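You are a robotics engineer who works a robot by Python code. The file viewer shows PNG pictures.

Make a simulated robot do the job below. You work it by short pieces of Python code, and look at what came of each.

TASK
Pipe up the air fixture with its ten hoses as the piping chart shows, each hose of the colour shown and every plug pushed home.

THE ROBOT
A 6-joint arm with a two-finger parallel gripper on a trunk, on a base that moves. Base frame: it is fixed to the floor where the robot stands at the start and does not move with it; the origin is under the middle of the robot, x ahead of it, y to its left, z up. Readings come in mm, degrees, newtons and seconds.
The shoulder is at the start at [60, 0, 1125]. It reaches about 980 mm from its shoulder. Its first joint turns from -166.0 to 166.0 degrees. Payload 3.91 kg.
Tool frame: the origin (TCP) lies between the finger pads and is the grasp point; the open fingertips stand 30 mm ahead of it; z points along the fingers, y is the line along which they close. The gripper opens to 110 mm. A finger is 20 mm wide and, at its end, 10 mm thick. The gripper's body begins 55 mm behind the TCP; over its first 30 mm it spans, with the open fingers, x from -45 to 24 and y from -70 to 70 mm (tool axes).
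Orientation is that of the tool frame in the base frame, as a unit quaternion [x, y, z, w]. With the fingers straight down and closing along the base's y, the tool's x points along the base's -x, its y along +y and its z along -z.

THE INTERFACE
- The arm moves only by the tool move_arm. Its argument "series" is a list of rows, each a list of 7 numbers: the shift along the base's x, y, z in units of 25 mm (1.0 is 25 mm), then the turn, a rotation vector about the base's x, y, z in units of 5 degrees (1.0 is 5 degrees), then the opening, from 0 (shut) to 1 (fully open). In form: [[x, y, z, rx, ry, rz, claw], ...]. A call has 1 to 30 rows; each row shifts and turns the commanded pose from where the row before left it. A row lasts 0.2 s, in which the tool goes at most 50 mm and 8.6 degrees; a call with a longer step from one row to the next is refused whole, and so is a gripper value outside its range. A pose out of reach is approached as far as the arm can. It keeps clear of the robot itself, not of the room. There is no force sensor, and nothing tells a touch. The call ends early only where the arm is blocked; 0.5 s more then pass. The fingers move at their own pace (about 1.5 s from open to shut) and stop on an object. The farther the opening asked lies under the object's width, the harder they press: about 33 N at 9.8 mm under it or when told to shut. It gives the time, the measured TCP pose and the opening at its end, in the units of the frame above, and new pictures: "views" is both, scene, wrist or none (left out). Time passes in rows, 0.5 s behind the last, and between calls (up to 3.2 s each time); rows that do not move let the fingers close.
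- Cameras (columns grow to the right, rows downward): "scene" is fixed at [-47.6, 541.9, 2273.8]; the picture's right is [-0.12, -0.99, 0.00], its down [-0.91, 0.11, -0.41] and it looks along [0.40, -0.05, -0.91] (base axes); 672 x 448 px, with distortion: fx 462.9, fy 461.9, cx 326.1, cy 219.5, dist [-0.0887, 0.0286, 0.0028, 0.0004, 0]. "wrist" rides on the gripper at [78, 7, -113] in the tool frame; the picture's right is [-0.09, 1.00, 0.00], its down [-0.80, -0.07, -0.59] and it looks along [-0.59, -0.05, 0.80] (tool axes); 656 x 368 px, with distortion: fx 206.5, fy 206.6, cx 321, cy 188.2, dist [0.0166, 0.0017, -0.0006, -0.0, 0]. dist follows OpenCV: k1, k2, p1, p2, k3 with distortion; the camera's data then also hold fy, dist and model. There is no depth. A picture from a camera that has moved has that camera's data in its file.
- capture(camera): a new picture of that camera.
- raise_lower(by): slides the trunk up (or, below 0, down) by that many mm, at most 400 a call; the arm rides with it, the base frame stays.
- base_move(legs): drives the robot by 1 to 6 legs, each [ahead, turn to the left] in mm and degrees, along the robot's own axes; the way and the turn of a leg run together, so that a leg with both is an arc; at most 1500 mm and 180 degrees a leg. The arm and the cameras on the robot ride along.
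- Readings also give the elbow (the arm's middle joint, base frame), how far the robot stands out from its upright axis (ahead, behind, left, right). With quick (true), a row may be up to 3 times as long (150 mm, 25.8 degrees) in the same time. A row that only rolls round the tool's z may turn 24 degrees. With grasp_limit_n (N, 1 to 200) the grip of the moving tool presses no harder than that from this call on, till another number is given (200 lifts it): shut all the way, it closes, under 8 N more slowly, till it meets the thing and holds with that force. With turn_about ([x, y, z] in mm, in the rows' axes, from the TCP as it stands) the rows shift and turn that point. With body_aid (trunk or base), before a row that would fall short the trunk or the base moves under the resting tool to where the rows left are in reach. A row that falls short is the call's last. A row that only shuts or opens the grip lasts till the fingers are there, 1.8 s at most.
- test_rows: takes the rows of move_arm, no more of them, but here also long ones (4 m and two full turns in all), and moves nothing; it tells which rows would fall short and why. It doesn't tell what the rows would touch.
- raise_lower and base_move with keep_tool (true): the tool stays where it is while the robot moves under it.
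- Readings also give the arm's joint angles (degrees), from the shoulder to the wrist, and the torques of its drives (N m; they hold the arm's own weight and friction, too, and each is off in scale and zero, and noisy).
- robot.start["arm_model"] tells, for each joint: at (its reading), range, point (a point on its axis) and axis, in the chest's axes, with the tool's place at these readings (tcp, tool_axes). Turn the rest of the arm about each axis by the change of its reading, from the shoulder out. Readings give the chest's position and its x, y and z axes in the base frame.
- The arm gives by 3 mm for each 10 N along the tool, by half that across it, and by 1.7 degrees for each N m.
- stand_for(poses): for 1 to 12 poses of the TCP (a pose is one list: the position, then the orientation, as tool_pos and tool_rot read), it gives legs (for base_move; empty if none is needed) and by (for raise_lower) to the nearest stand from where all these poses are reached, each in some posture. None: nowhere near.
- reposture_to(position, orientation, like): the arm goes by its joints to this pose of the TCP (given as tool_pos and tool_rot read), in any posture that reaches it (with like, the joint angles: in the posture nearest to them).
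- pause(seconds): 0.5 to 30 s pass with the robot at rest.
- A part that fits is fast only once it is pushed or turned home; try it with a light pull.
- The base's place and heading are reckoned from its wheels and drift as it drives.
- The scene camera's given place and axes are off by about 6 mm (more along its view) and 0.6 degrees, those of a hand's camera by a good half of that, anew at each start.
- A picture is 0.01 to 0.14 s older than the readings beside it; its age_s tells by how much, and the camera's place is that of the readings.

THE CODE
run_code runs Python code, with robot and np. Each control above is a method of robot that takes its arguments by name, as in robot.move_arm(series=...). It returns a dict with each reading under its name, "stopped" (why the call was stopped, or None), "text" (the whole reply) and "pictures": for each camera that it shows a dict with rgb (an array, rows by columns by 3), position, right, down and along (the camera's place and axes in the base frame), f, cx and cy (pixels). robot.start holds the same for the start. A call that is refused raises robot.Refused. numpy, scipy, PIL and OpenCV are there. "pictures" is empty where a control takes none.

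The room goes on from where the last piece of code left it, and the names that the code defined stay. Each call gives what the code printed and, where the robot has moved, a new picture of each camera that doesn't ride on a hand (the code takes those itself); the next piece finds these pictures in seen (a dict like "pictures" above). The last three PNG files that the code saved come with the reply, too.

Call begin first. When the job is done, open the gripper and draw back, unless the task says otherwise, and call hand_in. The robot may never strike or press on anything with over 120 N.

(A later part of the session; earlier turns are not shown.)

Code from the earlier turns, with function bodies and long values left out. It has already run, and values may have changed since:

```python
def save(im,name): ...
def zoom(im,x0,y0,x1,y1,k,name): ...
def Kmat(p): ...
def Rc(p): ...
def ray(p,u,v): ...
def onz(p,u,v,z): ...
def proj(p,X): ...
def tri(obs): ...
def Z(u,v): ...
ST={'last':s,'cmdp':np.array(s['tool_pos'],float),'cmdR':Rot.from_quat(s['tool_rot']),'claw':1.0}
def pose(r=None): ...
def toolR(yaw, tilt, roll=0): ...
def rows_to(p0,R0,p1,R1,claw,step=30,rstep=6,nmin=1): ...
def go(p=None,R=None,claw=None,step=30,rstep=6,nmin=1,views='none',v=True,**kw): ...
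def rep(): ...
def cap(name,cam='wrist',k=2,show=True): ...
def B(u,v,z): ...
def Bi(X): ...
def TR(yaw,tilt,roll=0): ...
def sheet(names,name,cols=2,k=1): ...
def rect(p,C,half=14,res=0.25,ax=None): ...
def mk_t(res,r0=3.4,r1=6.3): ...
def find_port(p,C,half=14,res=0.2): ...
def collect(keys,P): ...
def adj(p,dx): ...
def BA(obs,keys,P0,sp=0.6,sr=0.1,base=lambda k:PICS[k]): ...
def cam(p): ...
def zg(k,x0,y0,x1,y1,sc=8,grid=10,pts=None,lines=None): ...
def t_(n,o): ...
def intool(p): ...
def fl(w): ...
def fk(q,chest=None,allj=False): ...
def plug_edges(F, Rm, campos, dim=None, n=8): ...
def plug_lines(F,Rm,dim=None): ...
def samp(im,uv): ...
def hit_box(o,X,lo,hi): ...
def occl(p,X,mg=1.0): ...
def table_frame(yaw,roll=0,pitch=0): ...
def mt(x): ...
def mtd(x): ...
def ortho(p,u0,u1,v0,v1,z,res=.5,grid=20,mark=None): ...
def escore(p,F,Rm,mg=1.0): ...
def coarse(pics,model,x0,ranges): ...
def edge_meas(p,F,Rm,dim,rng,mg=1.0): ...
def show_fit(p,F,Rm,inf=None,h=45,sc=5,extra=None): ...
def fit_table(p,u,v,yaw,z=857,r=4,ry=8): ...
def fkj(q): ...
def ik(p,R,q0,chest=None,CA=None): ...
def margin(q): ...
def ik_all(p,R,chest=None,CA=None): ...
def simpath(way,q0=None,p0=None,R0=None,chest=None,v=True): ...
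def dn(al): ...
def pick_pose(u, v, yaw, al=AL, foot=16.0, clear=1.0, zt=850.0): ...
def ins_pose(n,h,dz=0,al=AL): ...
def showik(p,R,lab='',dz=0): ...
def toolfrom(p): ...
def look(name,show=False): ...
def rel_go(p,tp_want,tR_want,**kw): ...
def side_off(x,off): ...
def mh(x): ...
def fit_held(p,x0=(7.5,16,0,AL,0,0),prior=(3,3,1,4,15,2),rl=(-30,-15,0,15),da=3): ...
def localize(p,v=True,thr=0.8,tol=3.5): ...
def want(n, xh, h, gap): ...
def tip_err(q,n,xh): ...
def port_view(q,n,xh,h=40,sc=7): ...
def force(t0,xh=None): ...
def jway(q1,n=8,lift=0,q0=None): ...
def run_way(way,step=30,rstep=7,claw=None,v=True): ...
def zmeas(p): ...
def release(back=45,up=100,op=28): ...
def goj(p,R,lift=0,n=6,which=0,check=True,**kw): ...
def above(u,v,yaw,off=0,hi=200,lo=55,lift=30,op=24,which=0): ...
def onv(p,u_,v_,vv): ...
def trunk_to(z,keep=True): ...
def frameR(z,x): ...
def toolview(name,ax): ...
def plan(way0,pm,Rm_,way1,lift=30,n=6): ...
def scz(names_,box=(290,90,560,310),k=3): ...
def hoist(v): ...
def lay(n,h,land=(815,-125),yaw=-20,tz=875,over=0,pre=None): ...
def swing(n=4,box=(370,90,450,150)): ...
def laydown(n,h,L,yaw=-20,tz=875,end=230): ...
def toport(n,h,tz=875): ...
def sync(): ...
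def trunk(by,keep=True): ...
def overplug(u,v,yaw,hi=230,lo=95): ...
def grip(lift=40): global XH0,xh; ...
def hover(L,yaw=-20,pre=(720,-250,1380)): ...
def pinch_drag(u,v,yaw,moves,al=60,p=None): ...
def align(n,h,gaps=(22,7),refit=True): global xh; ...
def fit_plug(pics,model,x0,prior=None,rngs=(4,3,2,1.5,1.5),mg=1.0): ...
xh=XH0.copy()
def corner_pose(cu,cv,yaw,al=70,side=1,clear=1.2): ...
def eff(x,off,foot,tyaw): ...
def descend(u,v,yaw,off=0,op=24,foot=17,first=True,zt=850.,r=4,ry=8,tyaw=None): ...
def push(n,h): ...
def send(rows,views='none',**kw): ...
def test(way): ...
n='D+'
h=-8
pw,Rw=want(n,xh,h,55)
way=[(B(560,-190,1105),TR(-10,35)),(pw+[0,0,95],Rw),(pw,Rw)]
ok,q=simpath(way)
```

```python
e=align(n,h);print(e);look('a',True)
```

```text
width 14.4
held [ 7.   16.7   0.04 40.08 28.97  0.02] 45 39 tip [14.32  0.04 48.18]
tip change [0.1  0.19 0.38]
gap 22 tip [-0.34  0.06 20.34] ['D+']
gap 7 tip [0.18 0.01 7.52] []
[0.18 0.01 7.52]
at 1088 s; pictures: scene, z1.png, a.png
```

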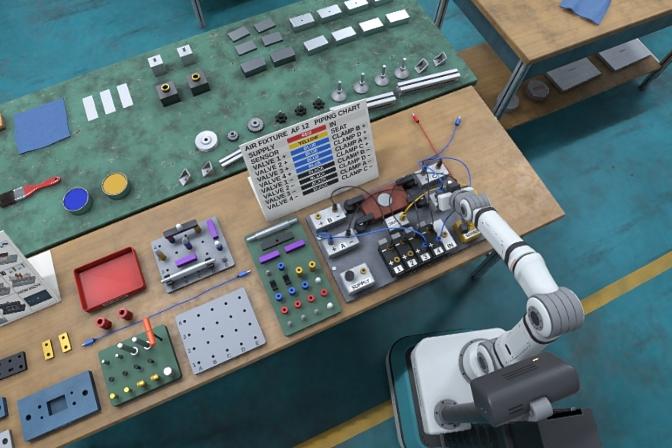

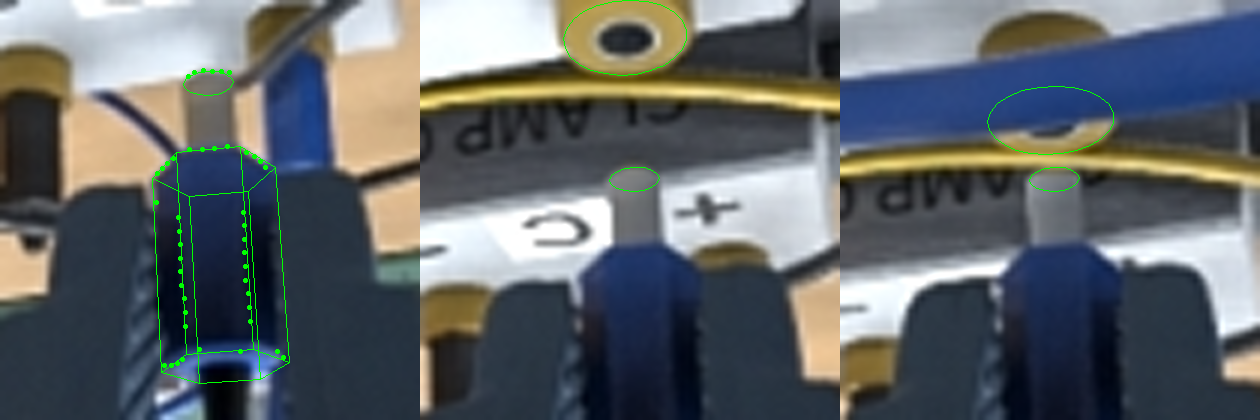

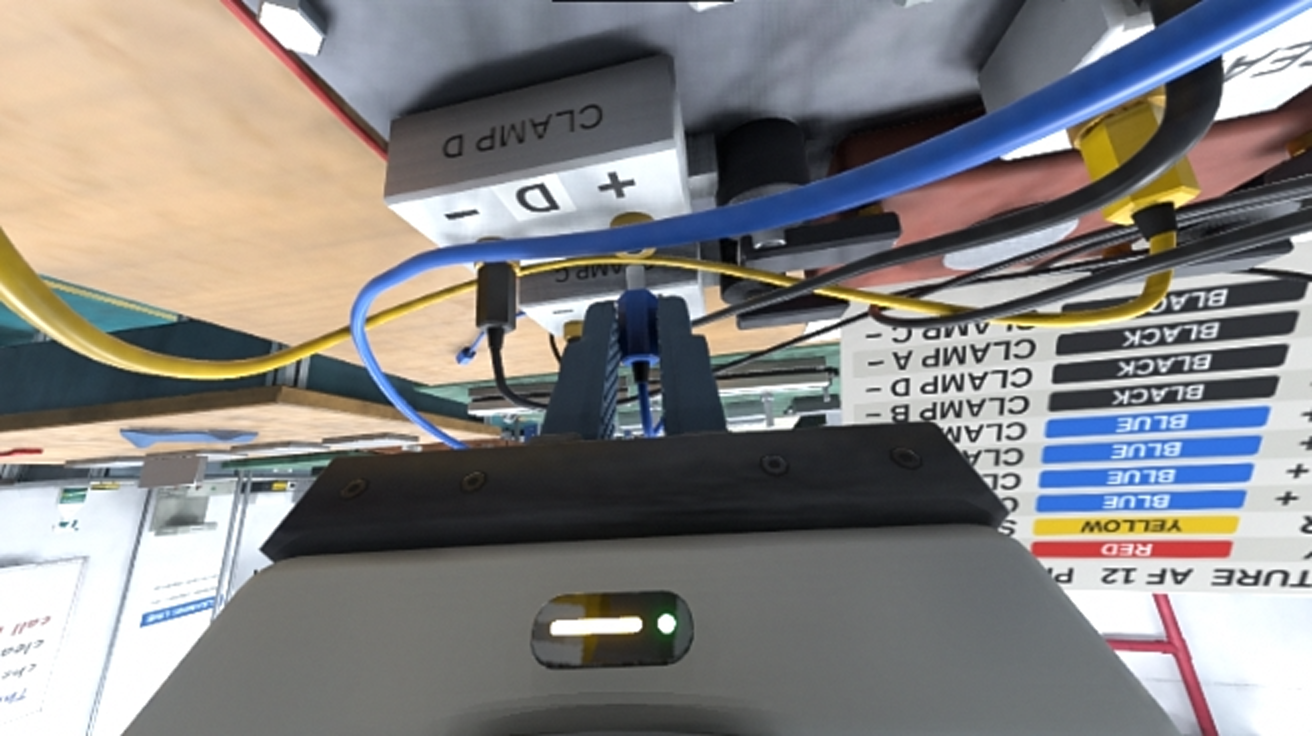

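```python
ok=push(n,h);print(ok)
if ok:
    release(up=110)
    look('a',True)
```

```text
cmd -4.5 tip [-0.24  1.32 -3.82] F [-0.12  1.68  4.45] w 14.4 0
cmd -20.5 tip [ -1.34   0.26 -13.07] F [-2.57  2.53 15.95] w 14.4 0
cmd -10.8 tip [ -0.58  -0.03 -13.81] F [-0.29  2.73 -1.81] w 14.4 0
cmd -9.3 tip [ -0.33   0.12 -13.65] F [ 2.34  0.91 -5.88] w 14.4 0
cmd -17.3 tip [ -0.27   0.44 -14.48] F [-1.79  2.73  8.11] w 14.4 0
LATCHED
True
at 1099 s; pictures: scene, z2.png, r1.png, a.png
```

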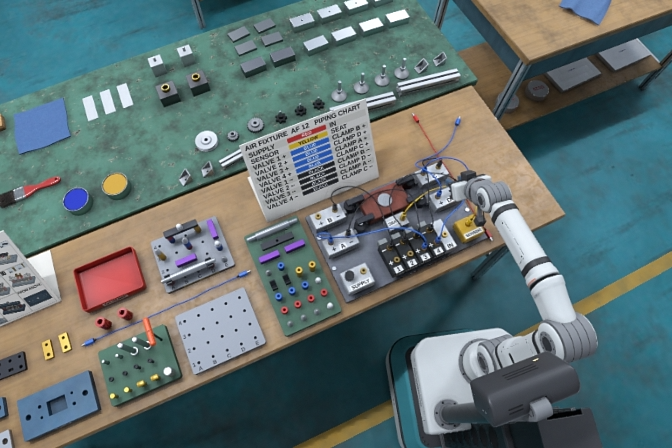

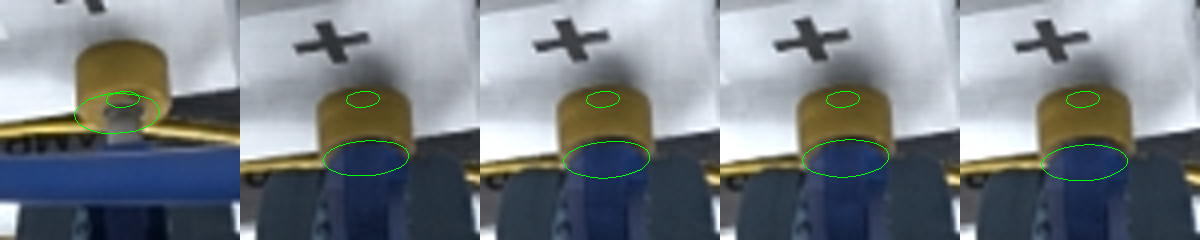

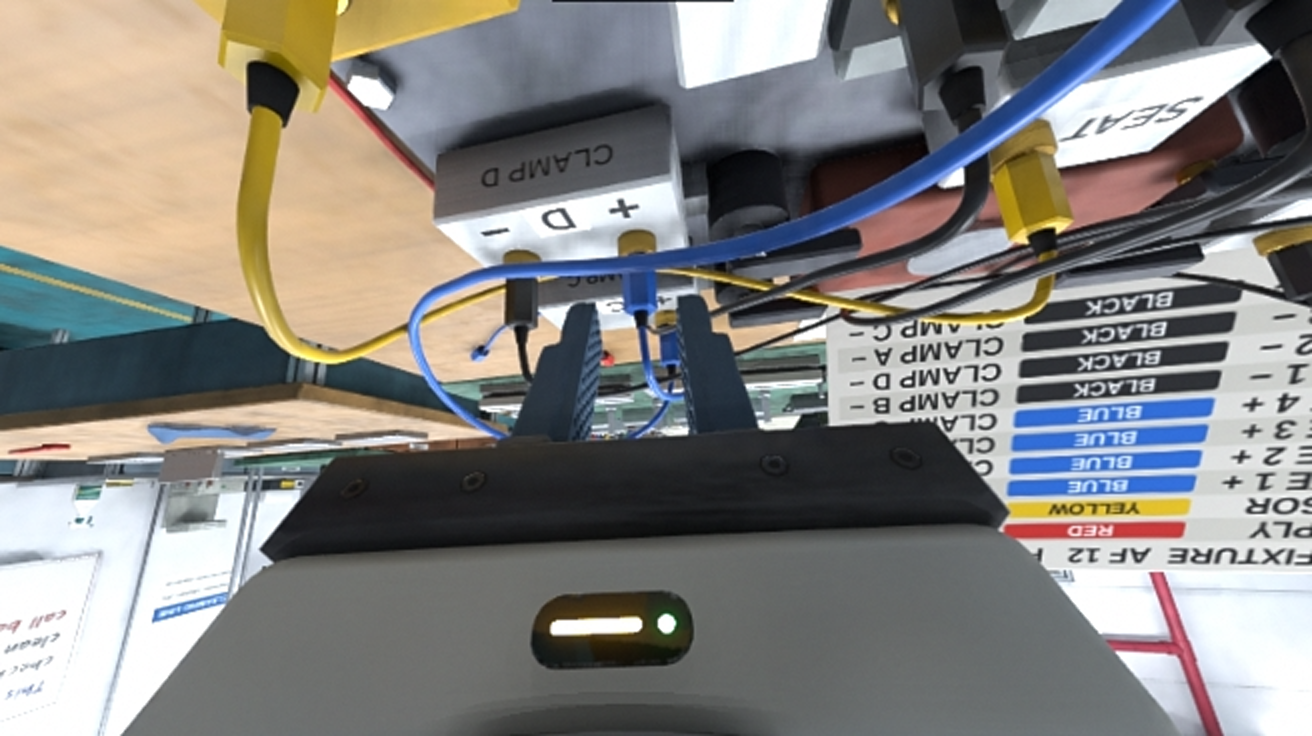

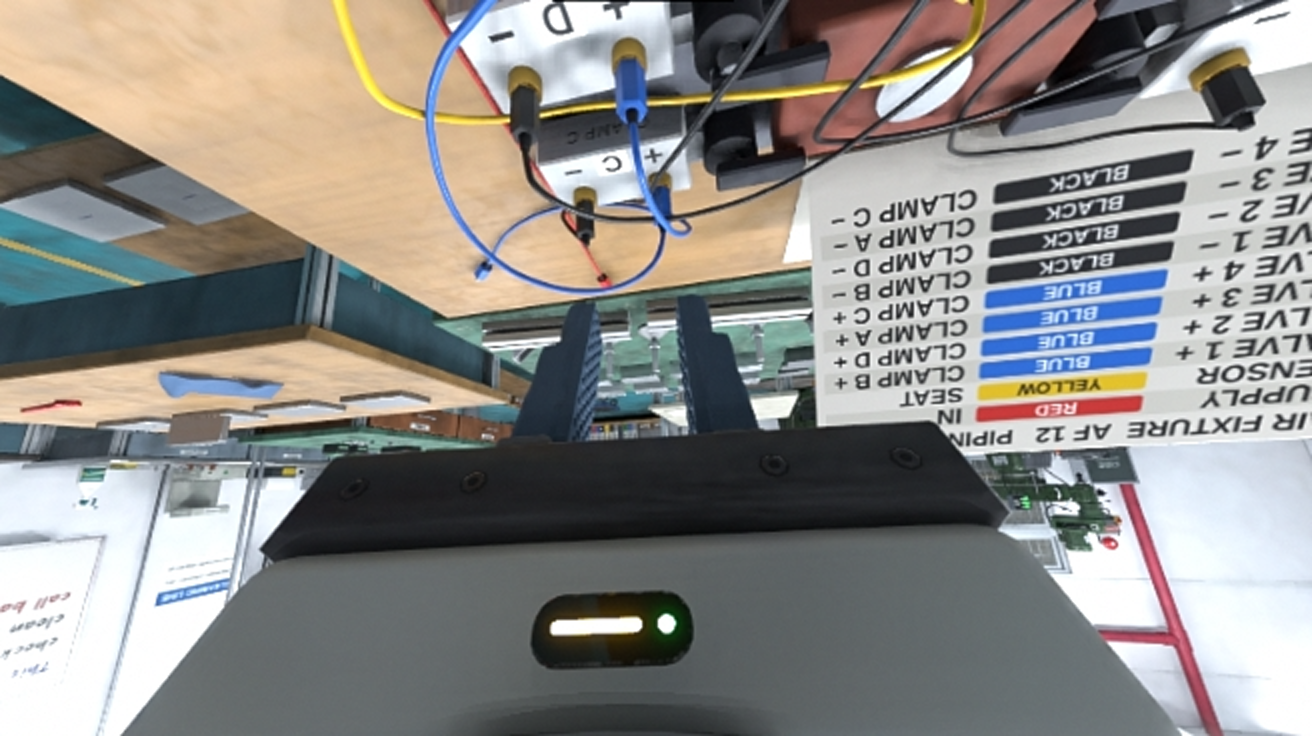

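```python
S=seen['scene'];print(Bi(onz(S,458.5,119.5,857)),Bi(onz(S,456,128,853)))
go(ST['cmdp']+[0,0,30],v=False)
trunk_to(1125,True)
goj(B(760,-290,1130),TR(-10,5),lift=0,v=False)
p=look('a',True);save(ortho(p,640,960,-480,-60,857,.4,grid=20),'z.png')
```

```text
[ 866.04 -352.69  857.  ] [ 838.44 -325.93  853.  ]
t 1103.6 p [ 545.2   72.6 1117.7] err [0. 0. 0.] rerr [0. 0. 0.] w 28.5 q [-8.2, 5.6, 0.0, 130.8, 9.2, 3.7, -10.2] chest [1.0, -0.2, 1122.0]
[[615.0, -122.0, 1129.0], [675.0, -153.0, 1138.0], [721.0, -188.0, 1141.0], [750.0, -224.0, 1141.0], [764.0, -259.0, 1137.0], [760.0, -290.0, 1130.0]]
at 1107 s; pictures: scene, a.png, z.png
```

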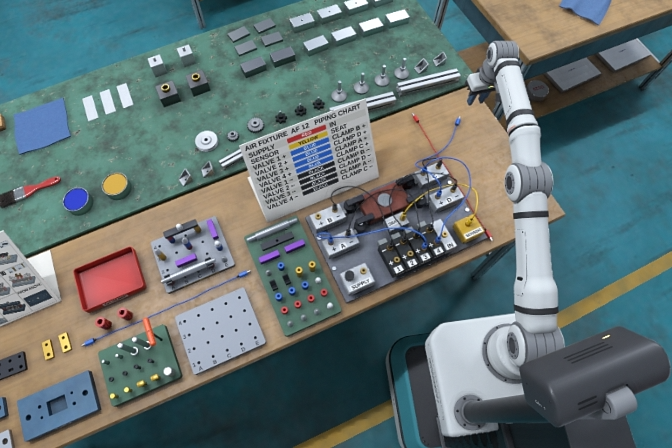

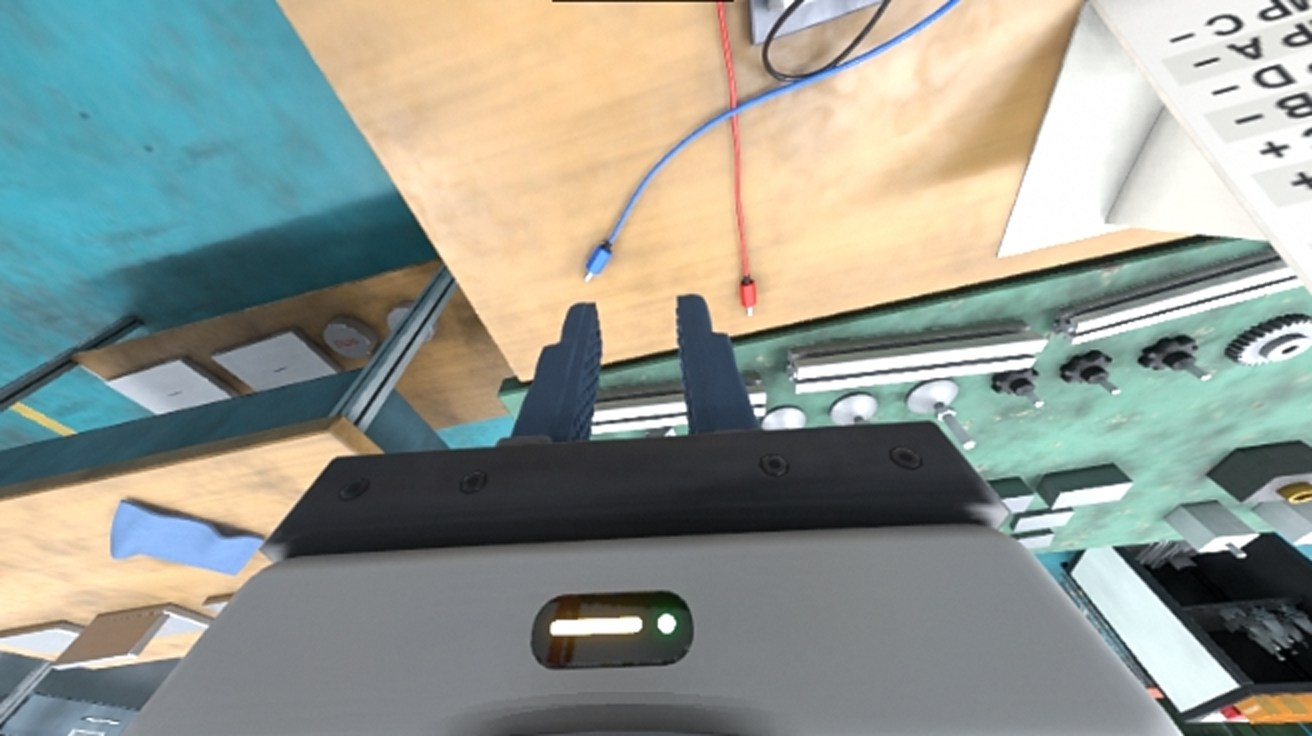

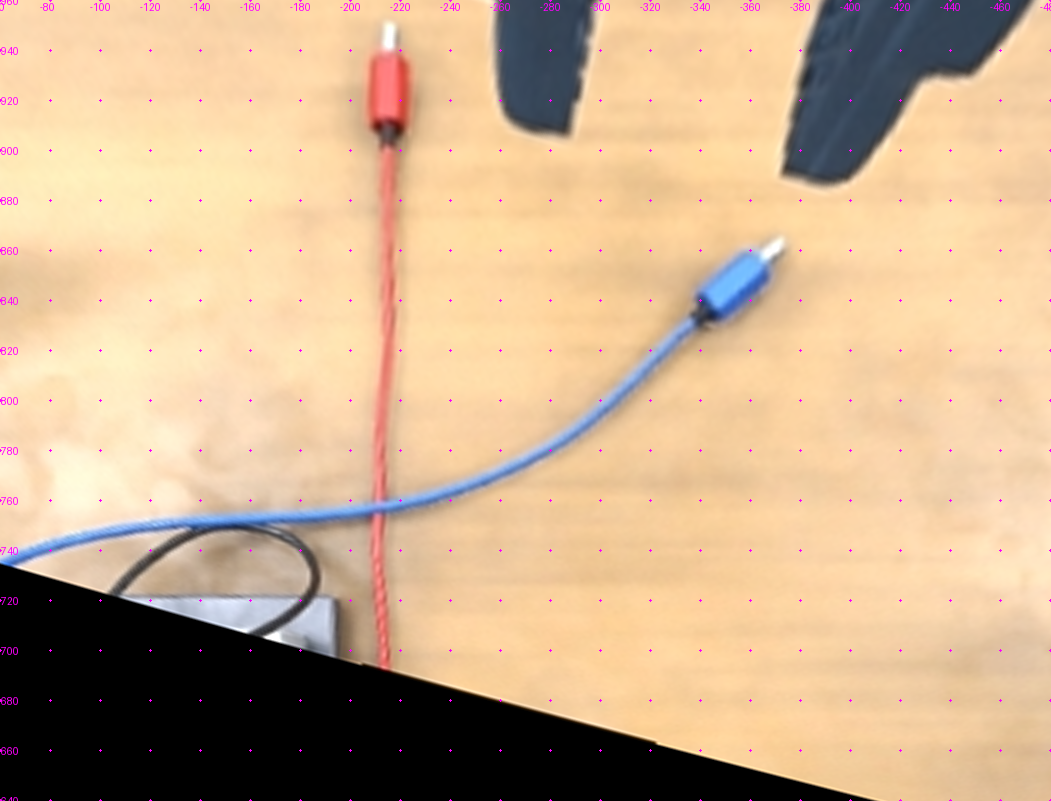

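```python
pp,pR=pick_pose(856,-363.5,-47);showik(pp,pR)
above(856,-363.5,-47,lift=10)
x,f=descend(856,-363.5,-47,r=5)
```

```text
[([0, 71, 58, -79, 23, -82], 46), ([0, 71, 58, 101, -23, 98], 46)]
[[772.0, -316.0, 1120.0], [782.0, -337.0, 1112.0], [793.0, -352.0, 1106.0], [806.0, -359.0, 1100.0], [820.0, -355.0, 1091.0], [834.0, -340.0, 1078.0]]
t 1114.2 p [898.1 -72.7 934.3] err [-0.11 -0.45  1.28] rerr [-0.02  0.22 -0.04] w 23.6 q [-0.4, 65.5, 0.0, 60.4, -70.6, 23.8, -90.9] chest [1.0, -0.2, 1122.0]
fit [ 853.77 -360.94  857.    -48.82] 78 72
fit [ 855.2  -361.62  857.    -48.73] 75 70
fit [ 854.66 -360.56  857.    -48.36] 76 68
left to go [ 0.85  0.01 -3.06]
touch F [-1.89  0.81  3.63] over bench 0.0
at 1117 s; pictures: scene, z.png
```

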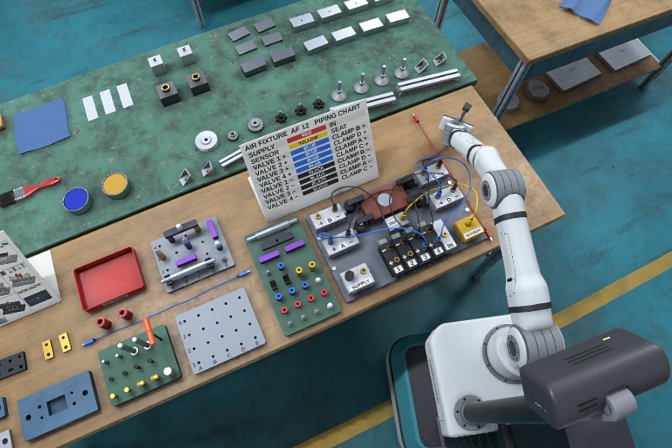

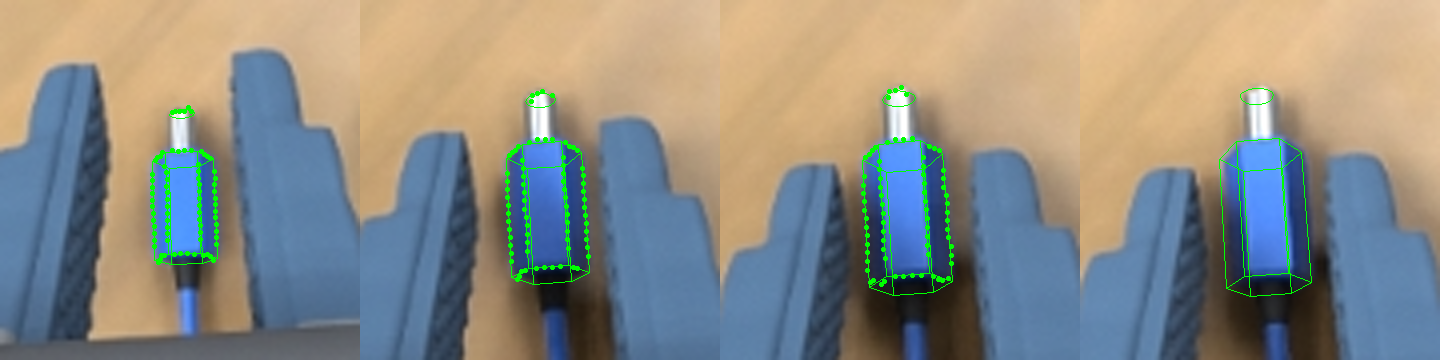

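```python
grip();sync()
n='2+';h=-12
way=[(B(815,-320,1000),TR(133,-45)),(B(770,-280,1150),TR(133,-30)),(B(700,-250,1270),TR(115,-5)),(B(580,-260,1280),TR(75,10)),(B(480,-170,1260),TR(25,20)),(B(470,-50,1220),TR(-5,25))]
ok,q=simpath(way);print(ok);test(way)
for dz in (-250,-275): showik(*want(n,xh,h,-13),'',dz);showik(*way[-1],'',dz)
```

```text
width 14.5
held [ 7.12 17.16 -0.03 40.14 30.1  -0.39] 54 43 sd [0.24 0.14 0.13 0.28 1.19 0.44] tip [14.72  0.07 48.44]
  q [  -1   57    0   66  -53   27 -108] margin 54 err 0.0 jump 6 min|q6| 25
  q [  -1   43    0   62  -19   50 -140] margin 32 err 0.0 jump 6 min|q6| 28
  q [   1   46    0   35   -4   96 -134] margin 19 err 0.0 jump 7 min|q6| 56
  q [  11   26    0   67   10   89 -104] margin 20 err 0.0 jump 4 min|q6| 89
  q [  9   0   0 107  18  62 -59] margin 28 err 0.0 jump 4 min|q6| 62
  q [-13  -9   0 123   0  41   1] margin 24 err 0.0 jump 11 min|q6| 41
True
every row is in reach
 [([-46, -13, 136, -48, 35, 75], 11), ([-46, -13, 136, 132, -35, -105], 11)]
 [([-13, -8, 83, 0, 80, 1], 34), ([-13, -8, 83, 180, -80, -179], -15)]
 [([-46, -15, 133, -43, 38, 70], 13), ([-46, -15, 133, 137, -38, -110], 13)]
 [([-13, -7, 78, 0, 84, 1], 30), ([-13, -7, 78, 180, -84, -179], -15)]
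at 1120 s; pictures: scene, z2.png
```

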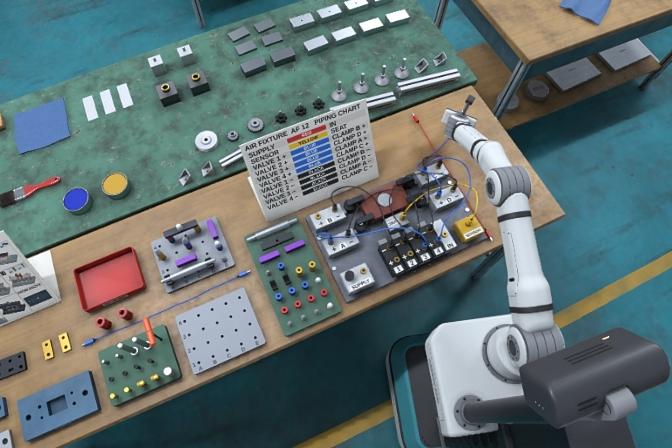

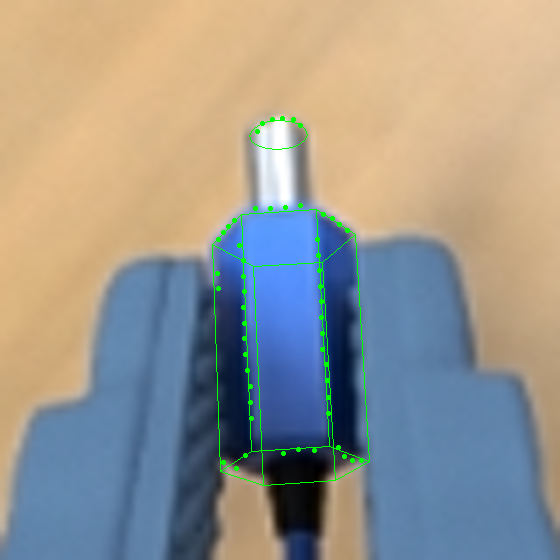

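```python
way=[(B(815,-310,1000),TR(133,-45)),(B(765,-250,1130),TR(133,-30)),(B(700,-200,1230),TR(115,-5))]
ok,q=simpath(way,v=False);assert ok
run_way(way,step=10,rstep=4)
look('a',True);cap('sc1','scene',show=False);scz(['sc1'],(360,70,560,270),5)
```

```text
t 1128.0 p [ 729.4   21.1 1230.1] err [1.69 0.21 0.1 ] rerr [-0.01  0.12  0.07] w 14.5 q [-2.9, 40.4, 0.0, 50.6, -3.8, 85.9, -129.6] chest [0.4, 0.8, 1122.0]
at 1128 s; pictures: scene, a.png, z.png
```

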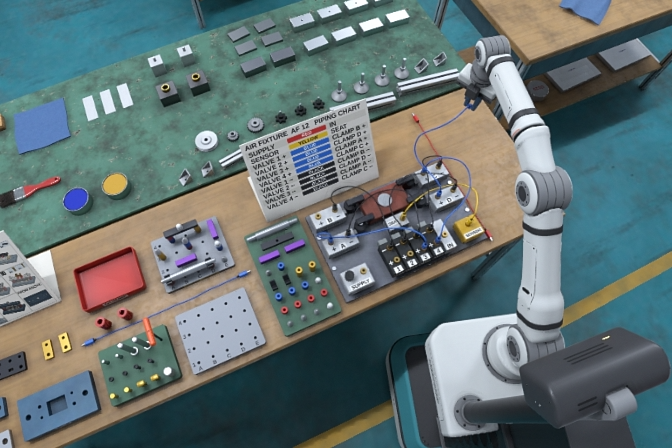

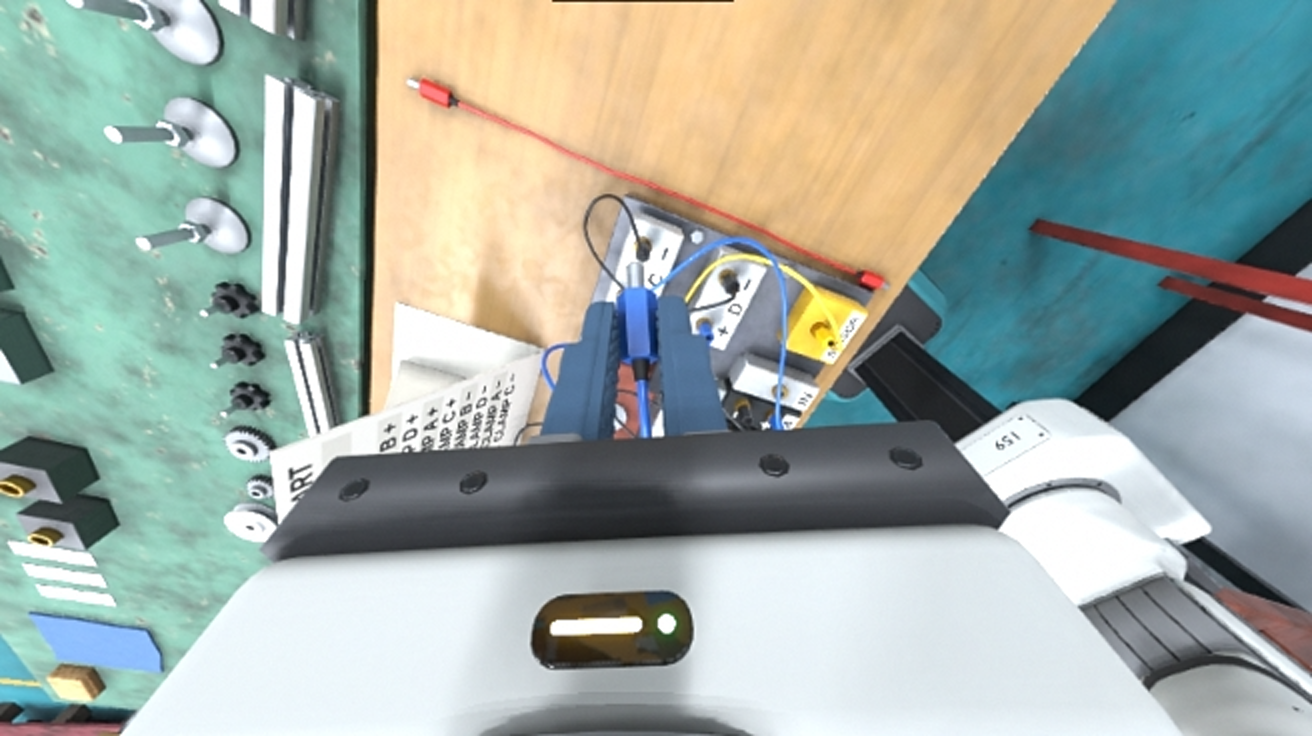

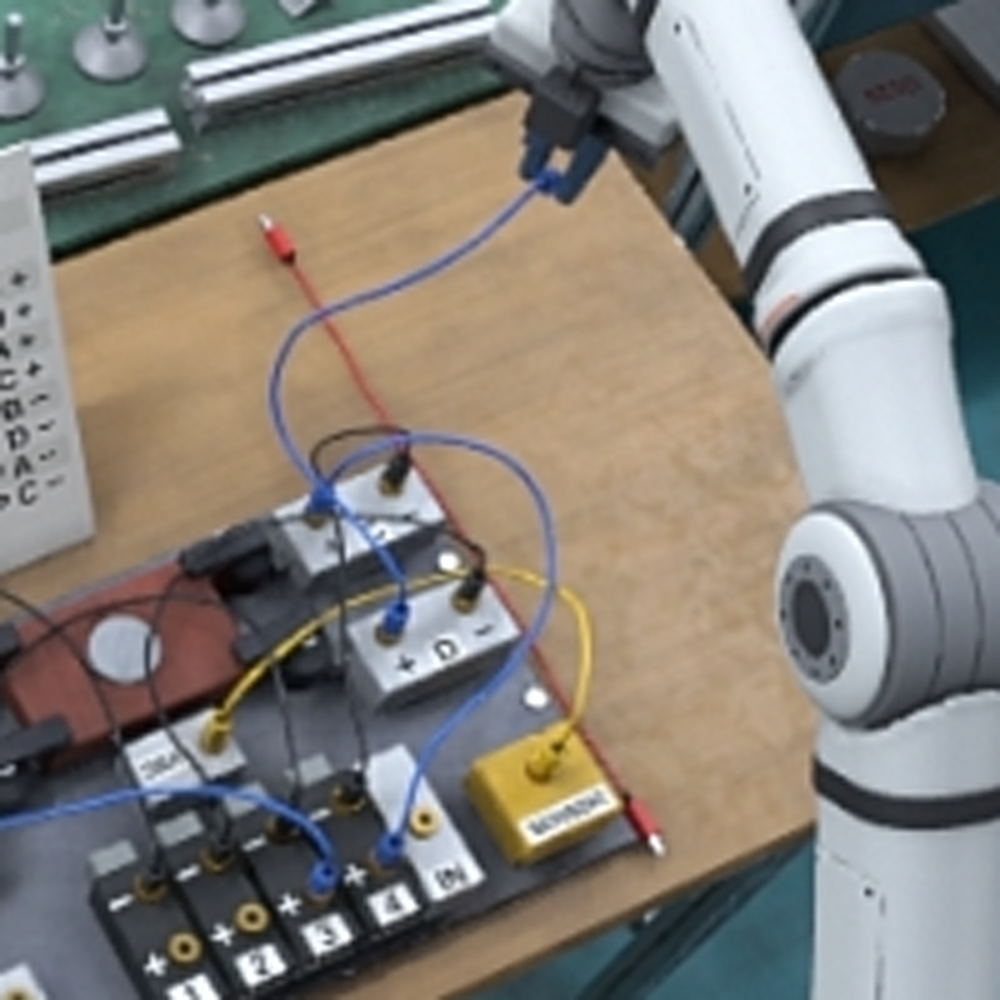

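```python
way=[(B(590,-210,1260),TR(75,10)),(B(490,-150,1250),TR(25,20)),(B(470,-50,1220),TR(-5,25))]
ok,q=simpath(way,v=False);assert ok
run_way(way[:2],step=10,rstep=4);cap('sc1','scene',show=False);run_way(way[2:],step=10,rstep=4)
trunk_to(850)
look('a',True);cap('sc2','scene',show=False);scz(['sc1','sc2'],(360,70,560,270),4)
```

```text
t 1133.6 p [ 515.9    4.3 1250.1] err [ 3.48 -0.79  0.1 ] rerr [ 0.1   0.17 -0.31] w 14.5 q [6.1, 0.7, 0.0, 107.5, 17.3, 59.5, -55.6] chest [0.4, 0.8, 1122.0]
t 1136.2 p [ 463.8   93.6 1219.3] err [ 0.67 -0.77 -0.7 ] rerr [ 0.16  0.05 -0.09] w 14.5 q [-13.0, -9.0, 0.0, 123.2, 0.1, 40.7, 0.4] chest [0.3, 0.9, 1122.0]
t 1140.7 p [ 464.    93.6 1219. ] err [0. 0. 0.] rerr [0. 0. 0.] w 14.5 q [-13.0, -7.1, 0.0, 79.1, 0.1, 83.1, 0.4] chest [-0.6, 0.9, 854.2]
at 1141 s; pictures: scene, a.png, z.png
```

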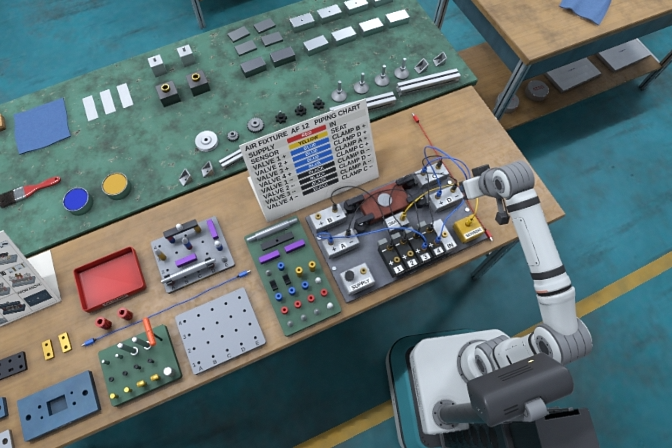

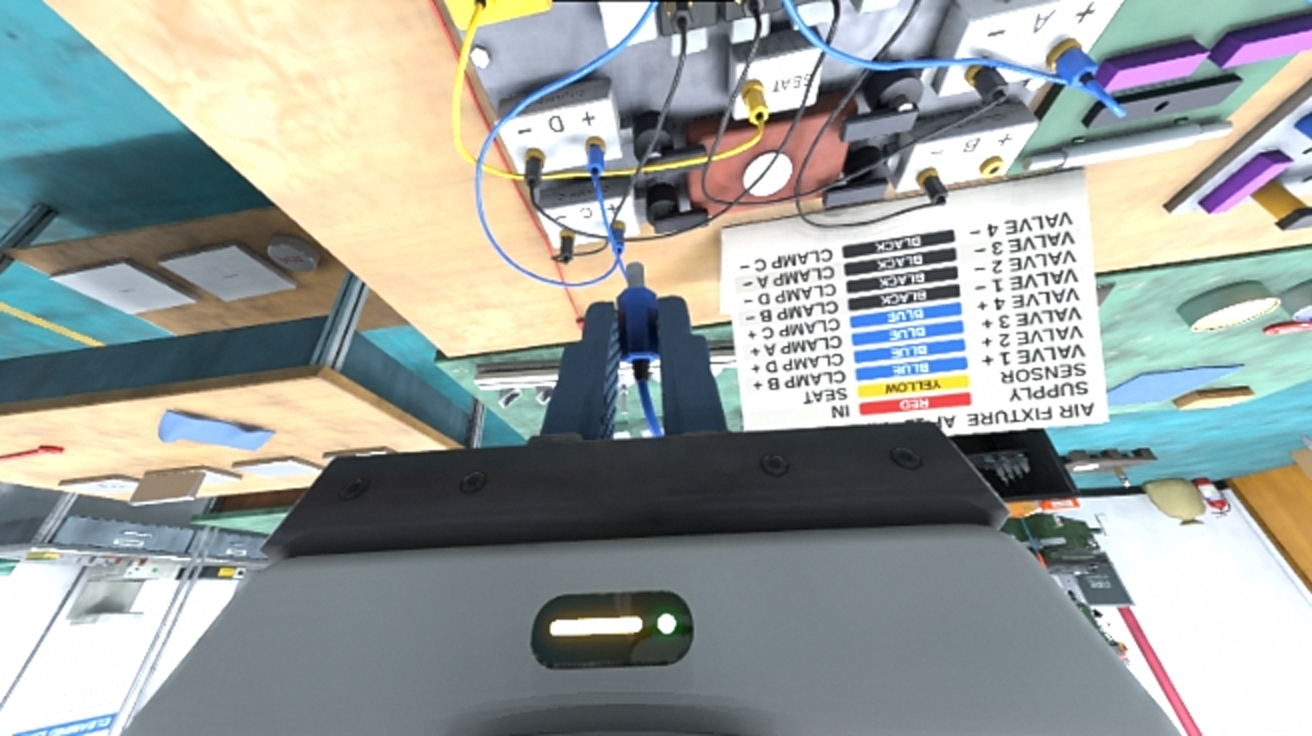

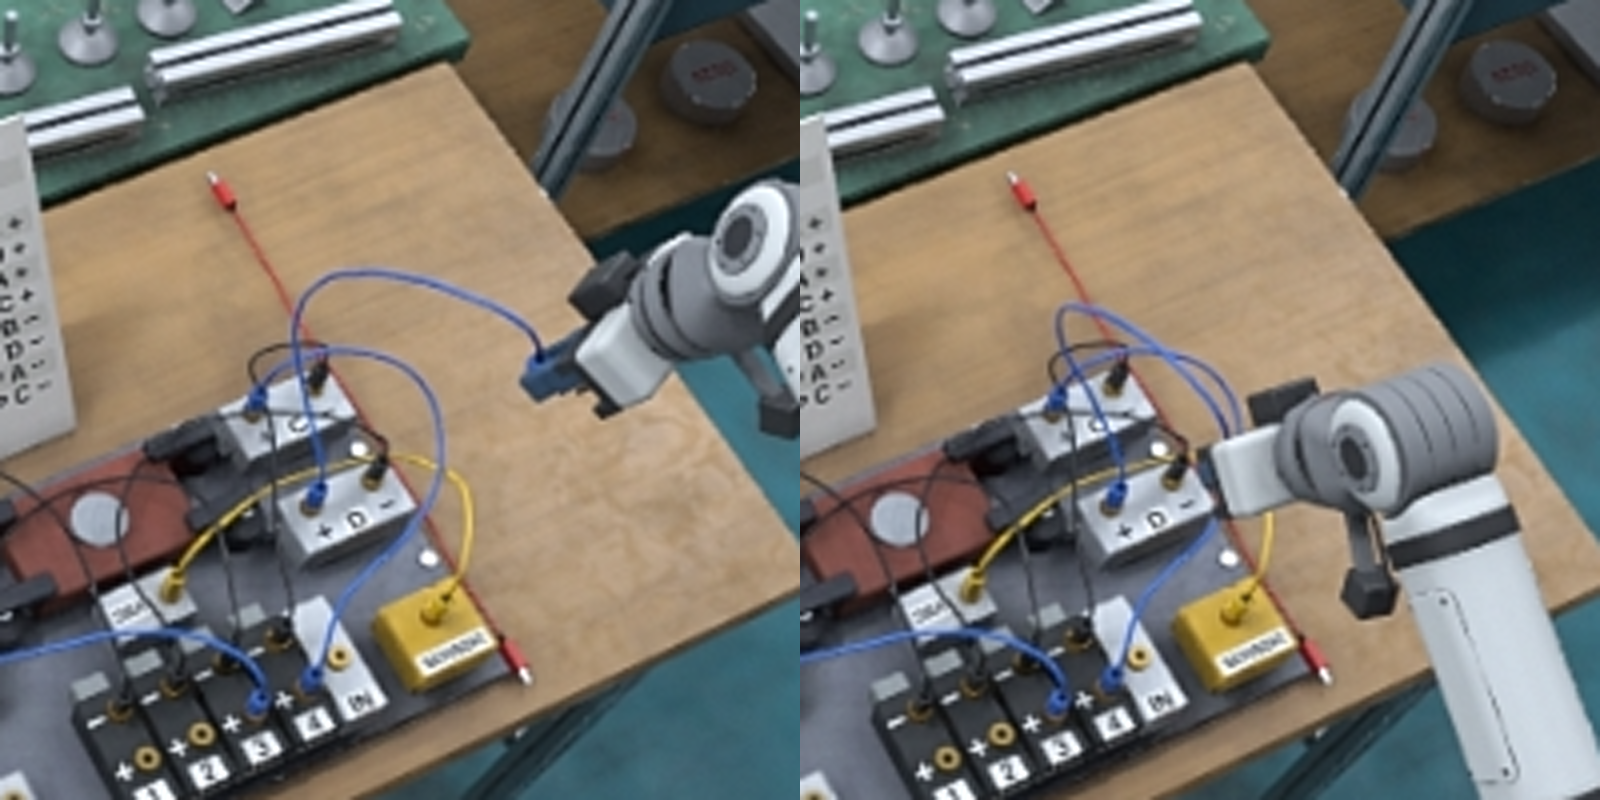

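```python
pw,Rw=want(n,xh,h,55)
way=[(B(450,40,1150),TR(h,35)),(pw+[0,0,60]+(B(-10,5,0)),Rw),(pw,Rw)]
ok,q=simpath(way);test(way);assert ok
run_way(way,step=10,rstep=4)
look('a',True)
```

```text
q [-34 -16   0 101 -18  64  32] margin 37 err 0.0 jump 8 min|q6| 64
  q [-48 -20   0 118 -32  55  54] margin 29 err 0.0 jump 6 min|q6| 55
  q [-46 -18   0 125 -36  46  60] margin 22 err 0.0 jump 3 min|q6| 46
every row is in reach
t 1146.8 p [ 383.5  213.1 1012.4] err [-0.48  0.85 -1.97] rerr [-0.15  0.22 -0.34] w 14.5 q [-46.2, -17.7, 0.0, 125.4, -36.0, 46.0, 60.1] chest [-0.6, 0.9, 854.3]
at 1147 s; pictures: scene, a.png
```

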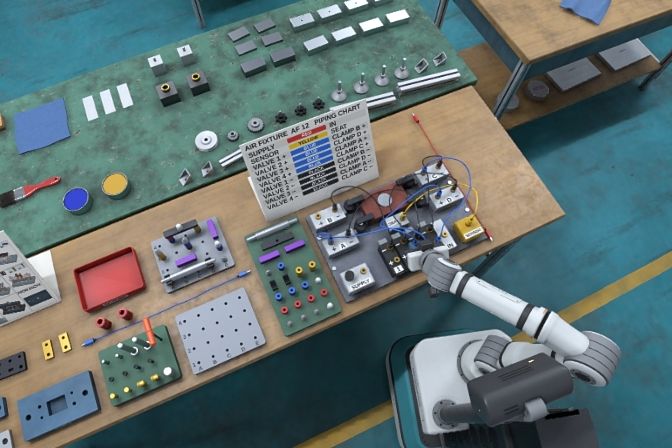

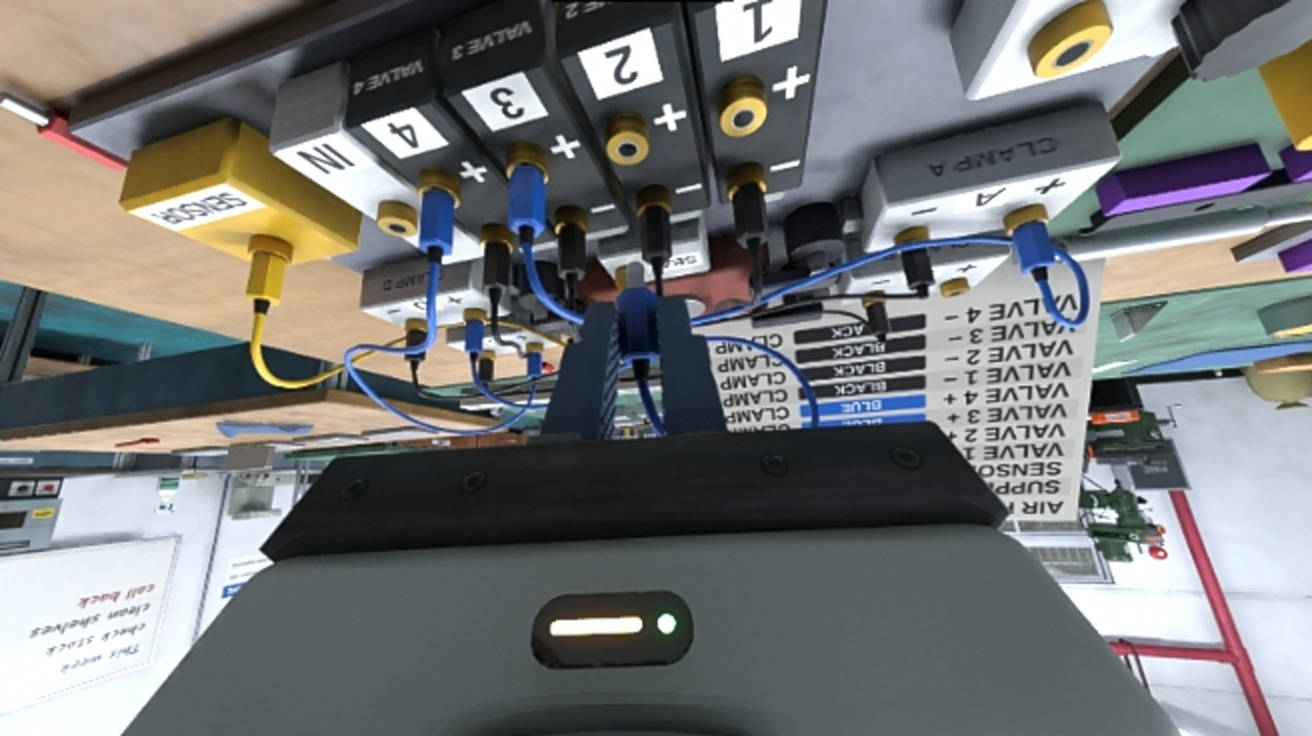

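```python
e=align(n,h);print(e);look('a',True)
```

```text
width 14.5
held [ 7.03 17.5  -0.16 40.08 29.86 -0.06] 40 38 tip [14.85 -0.14 48.77]
tip change [ 0.14 -0.21  0.33]
gap 22 tip [ 0.46  0.29 22.68] ['SUPPLY', 'IN', '2+']
gap 7 tip [-0.52 -0.01  7.07] ['IN', '2+']
[-0.52 -0.01  7.07]
at 1149 s; pictures: scene, z1.png, a.png
```

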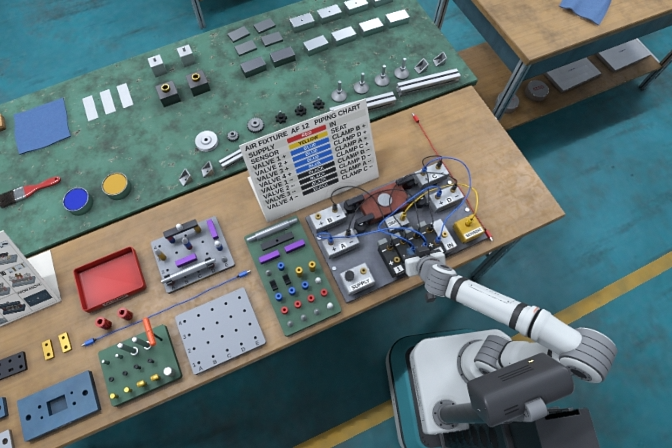

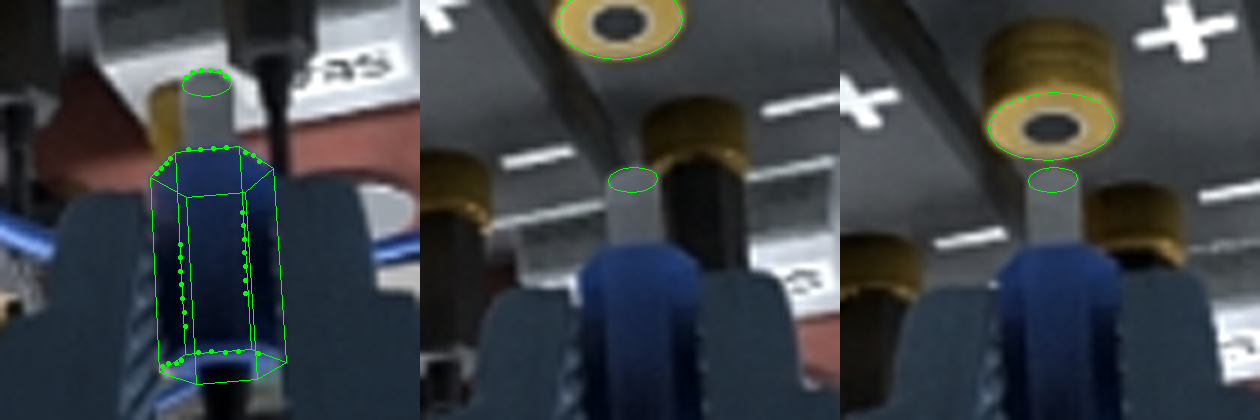

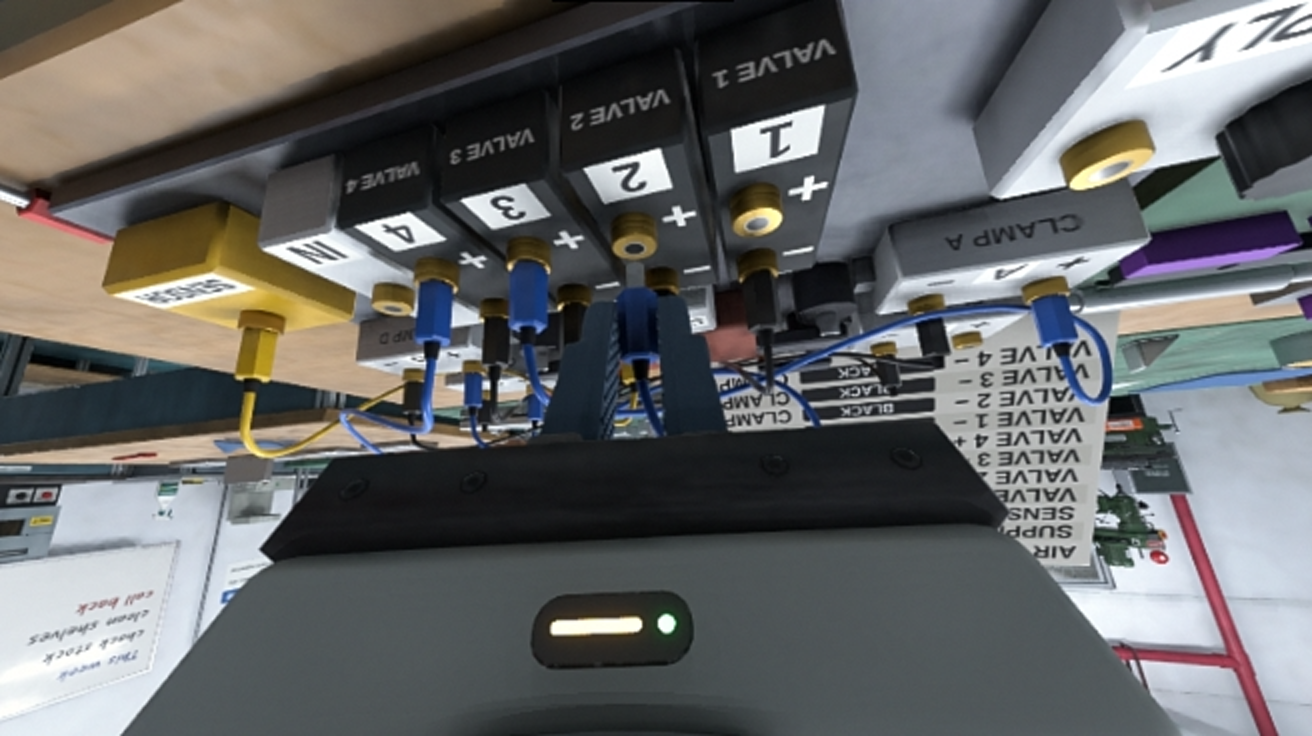

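```python
ok=push(n,h);print(ok)
if ok:
    release(back=40,up=100)
    look('a',True)
```

```text
cmd -4.5 tip [ 0.11  0.09 -2.76] F [-0.13  2.75  3.04] w 14.5 2
cmd -20.5 tip [  0.13   0.12 -13.3 ] F [-0.85 -0.36 19.26] w 14.5 2
cmd -10.8 tip [  1.21  -0.07 -13.71] F [ 0.05  0.86 -5.44] w 14.5 3
cmd -17.3 tip [  0.4    0.11 -13.36] F [-2.04  0.11  8.94] w 14.5 2
LATCHED
True
at 1159 s; pictures: scene, z2.png, r1.png, a.png
```

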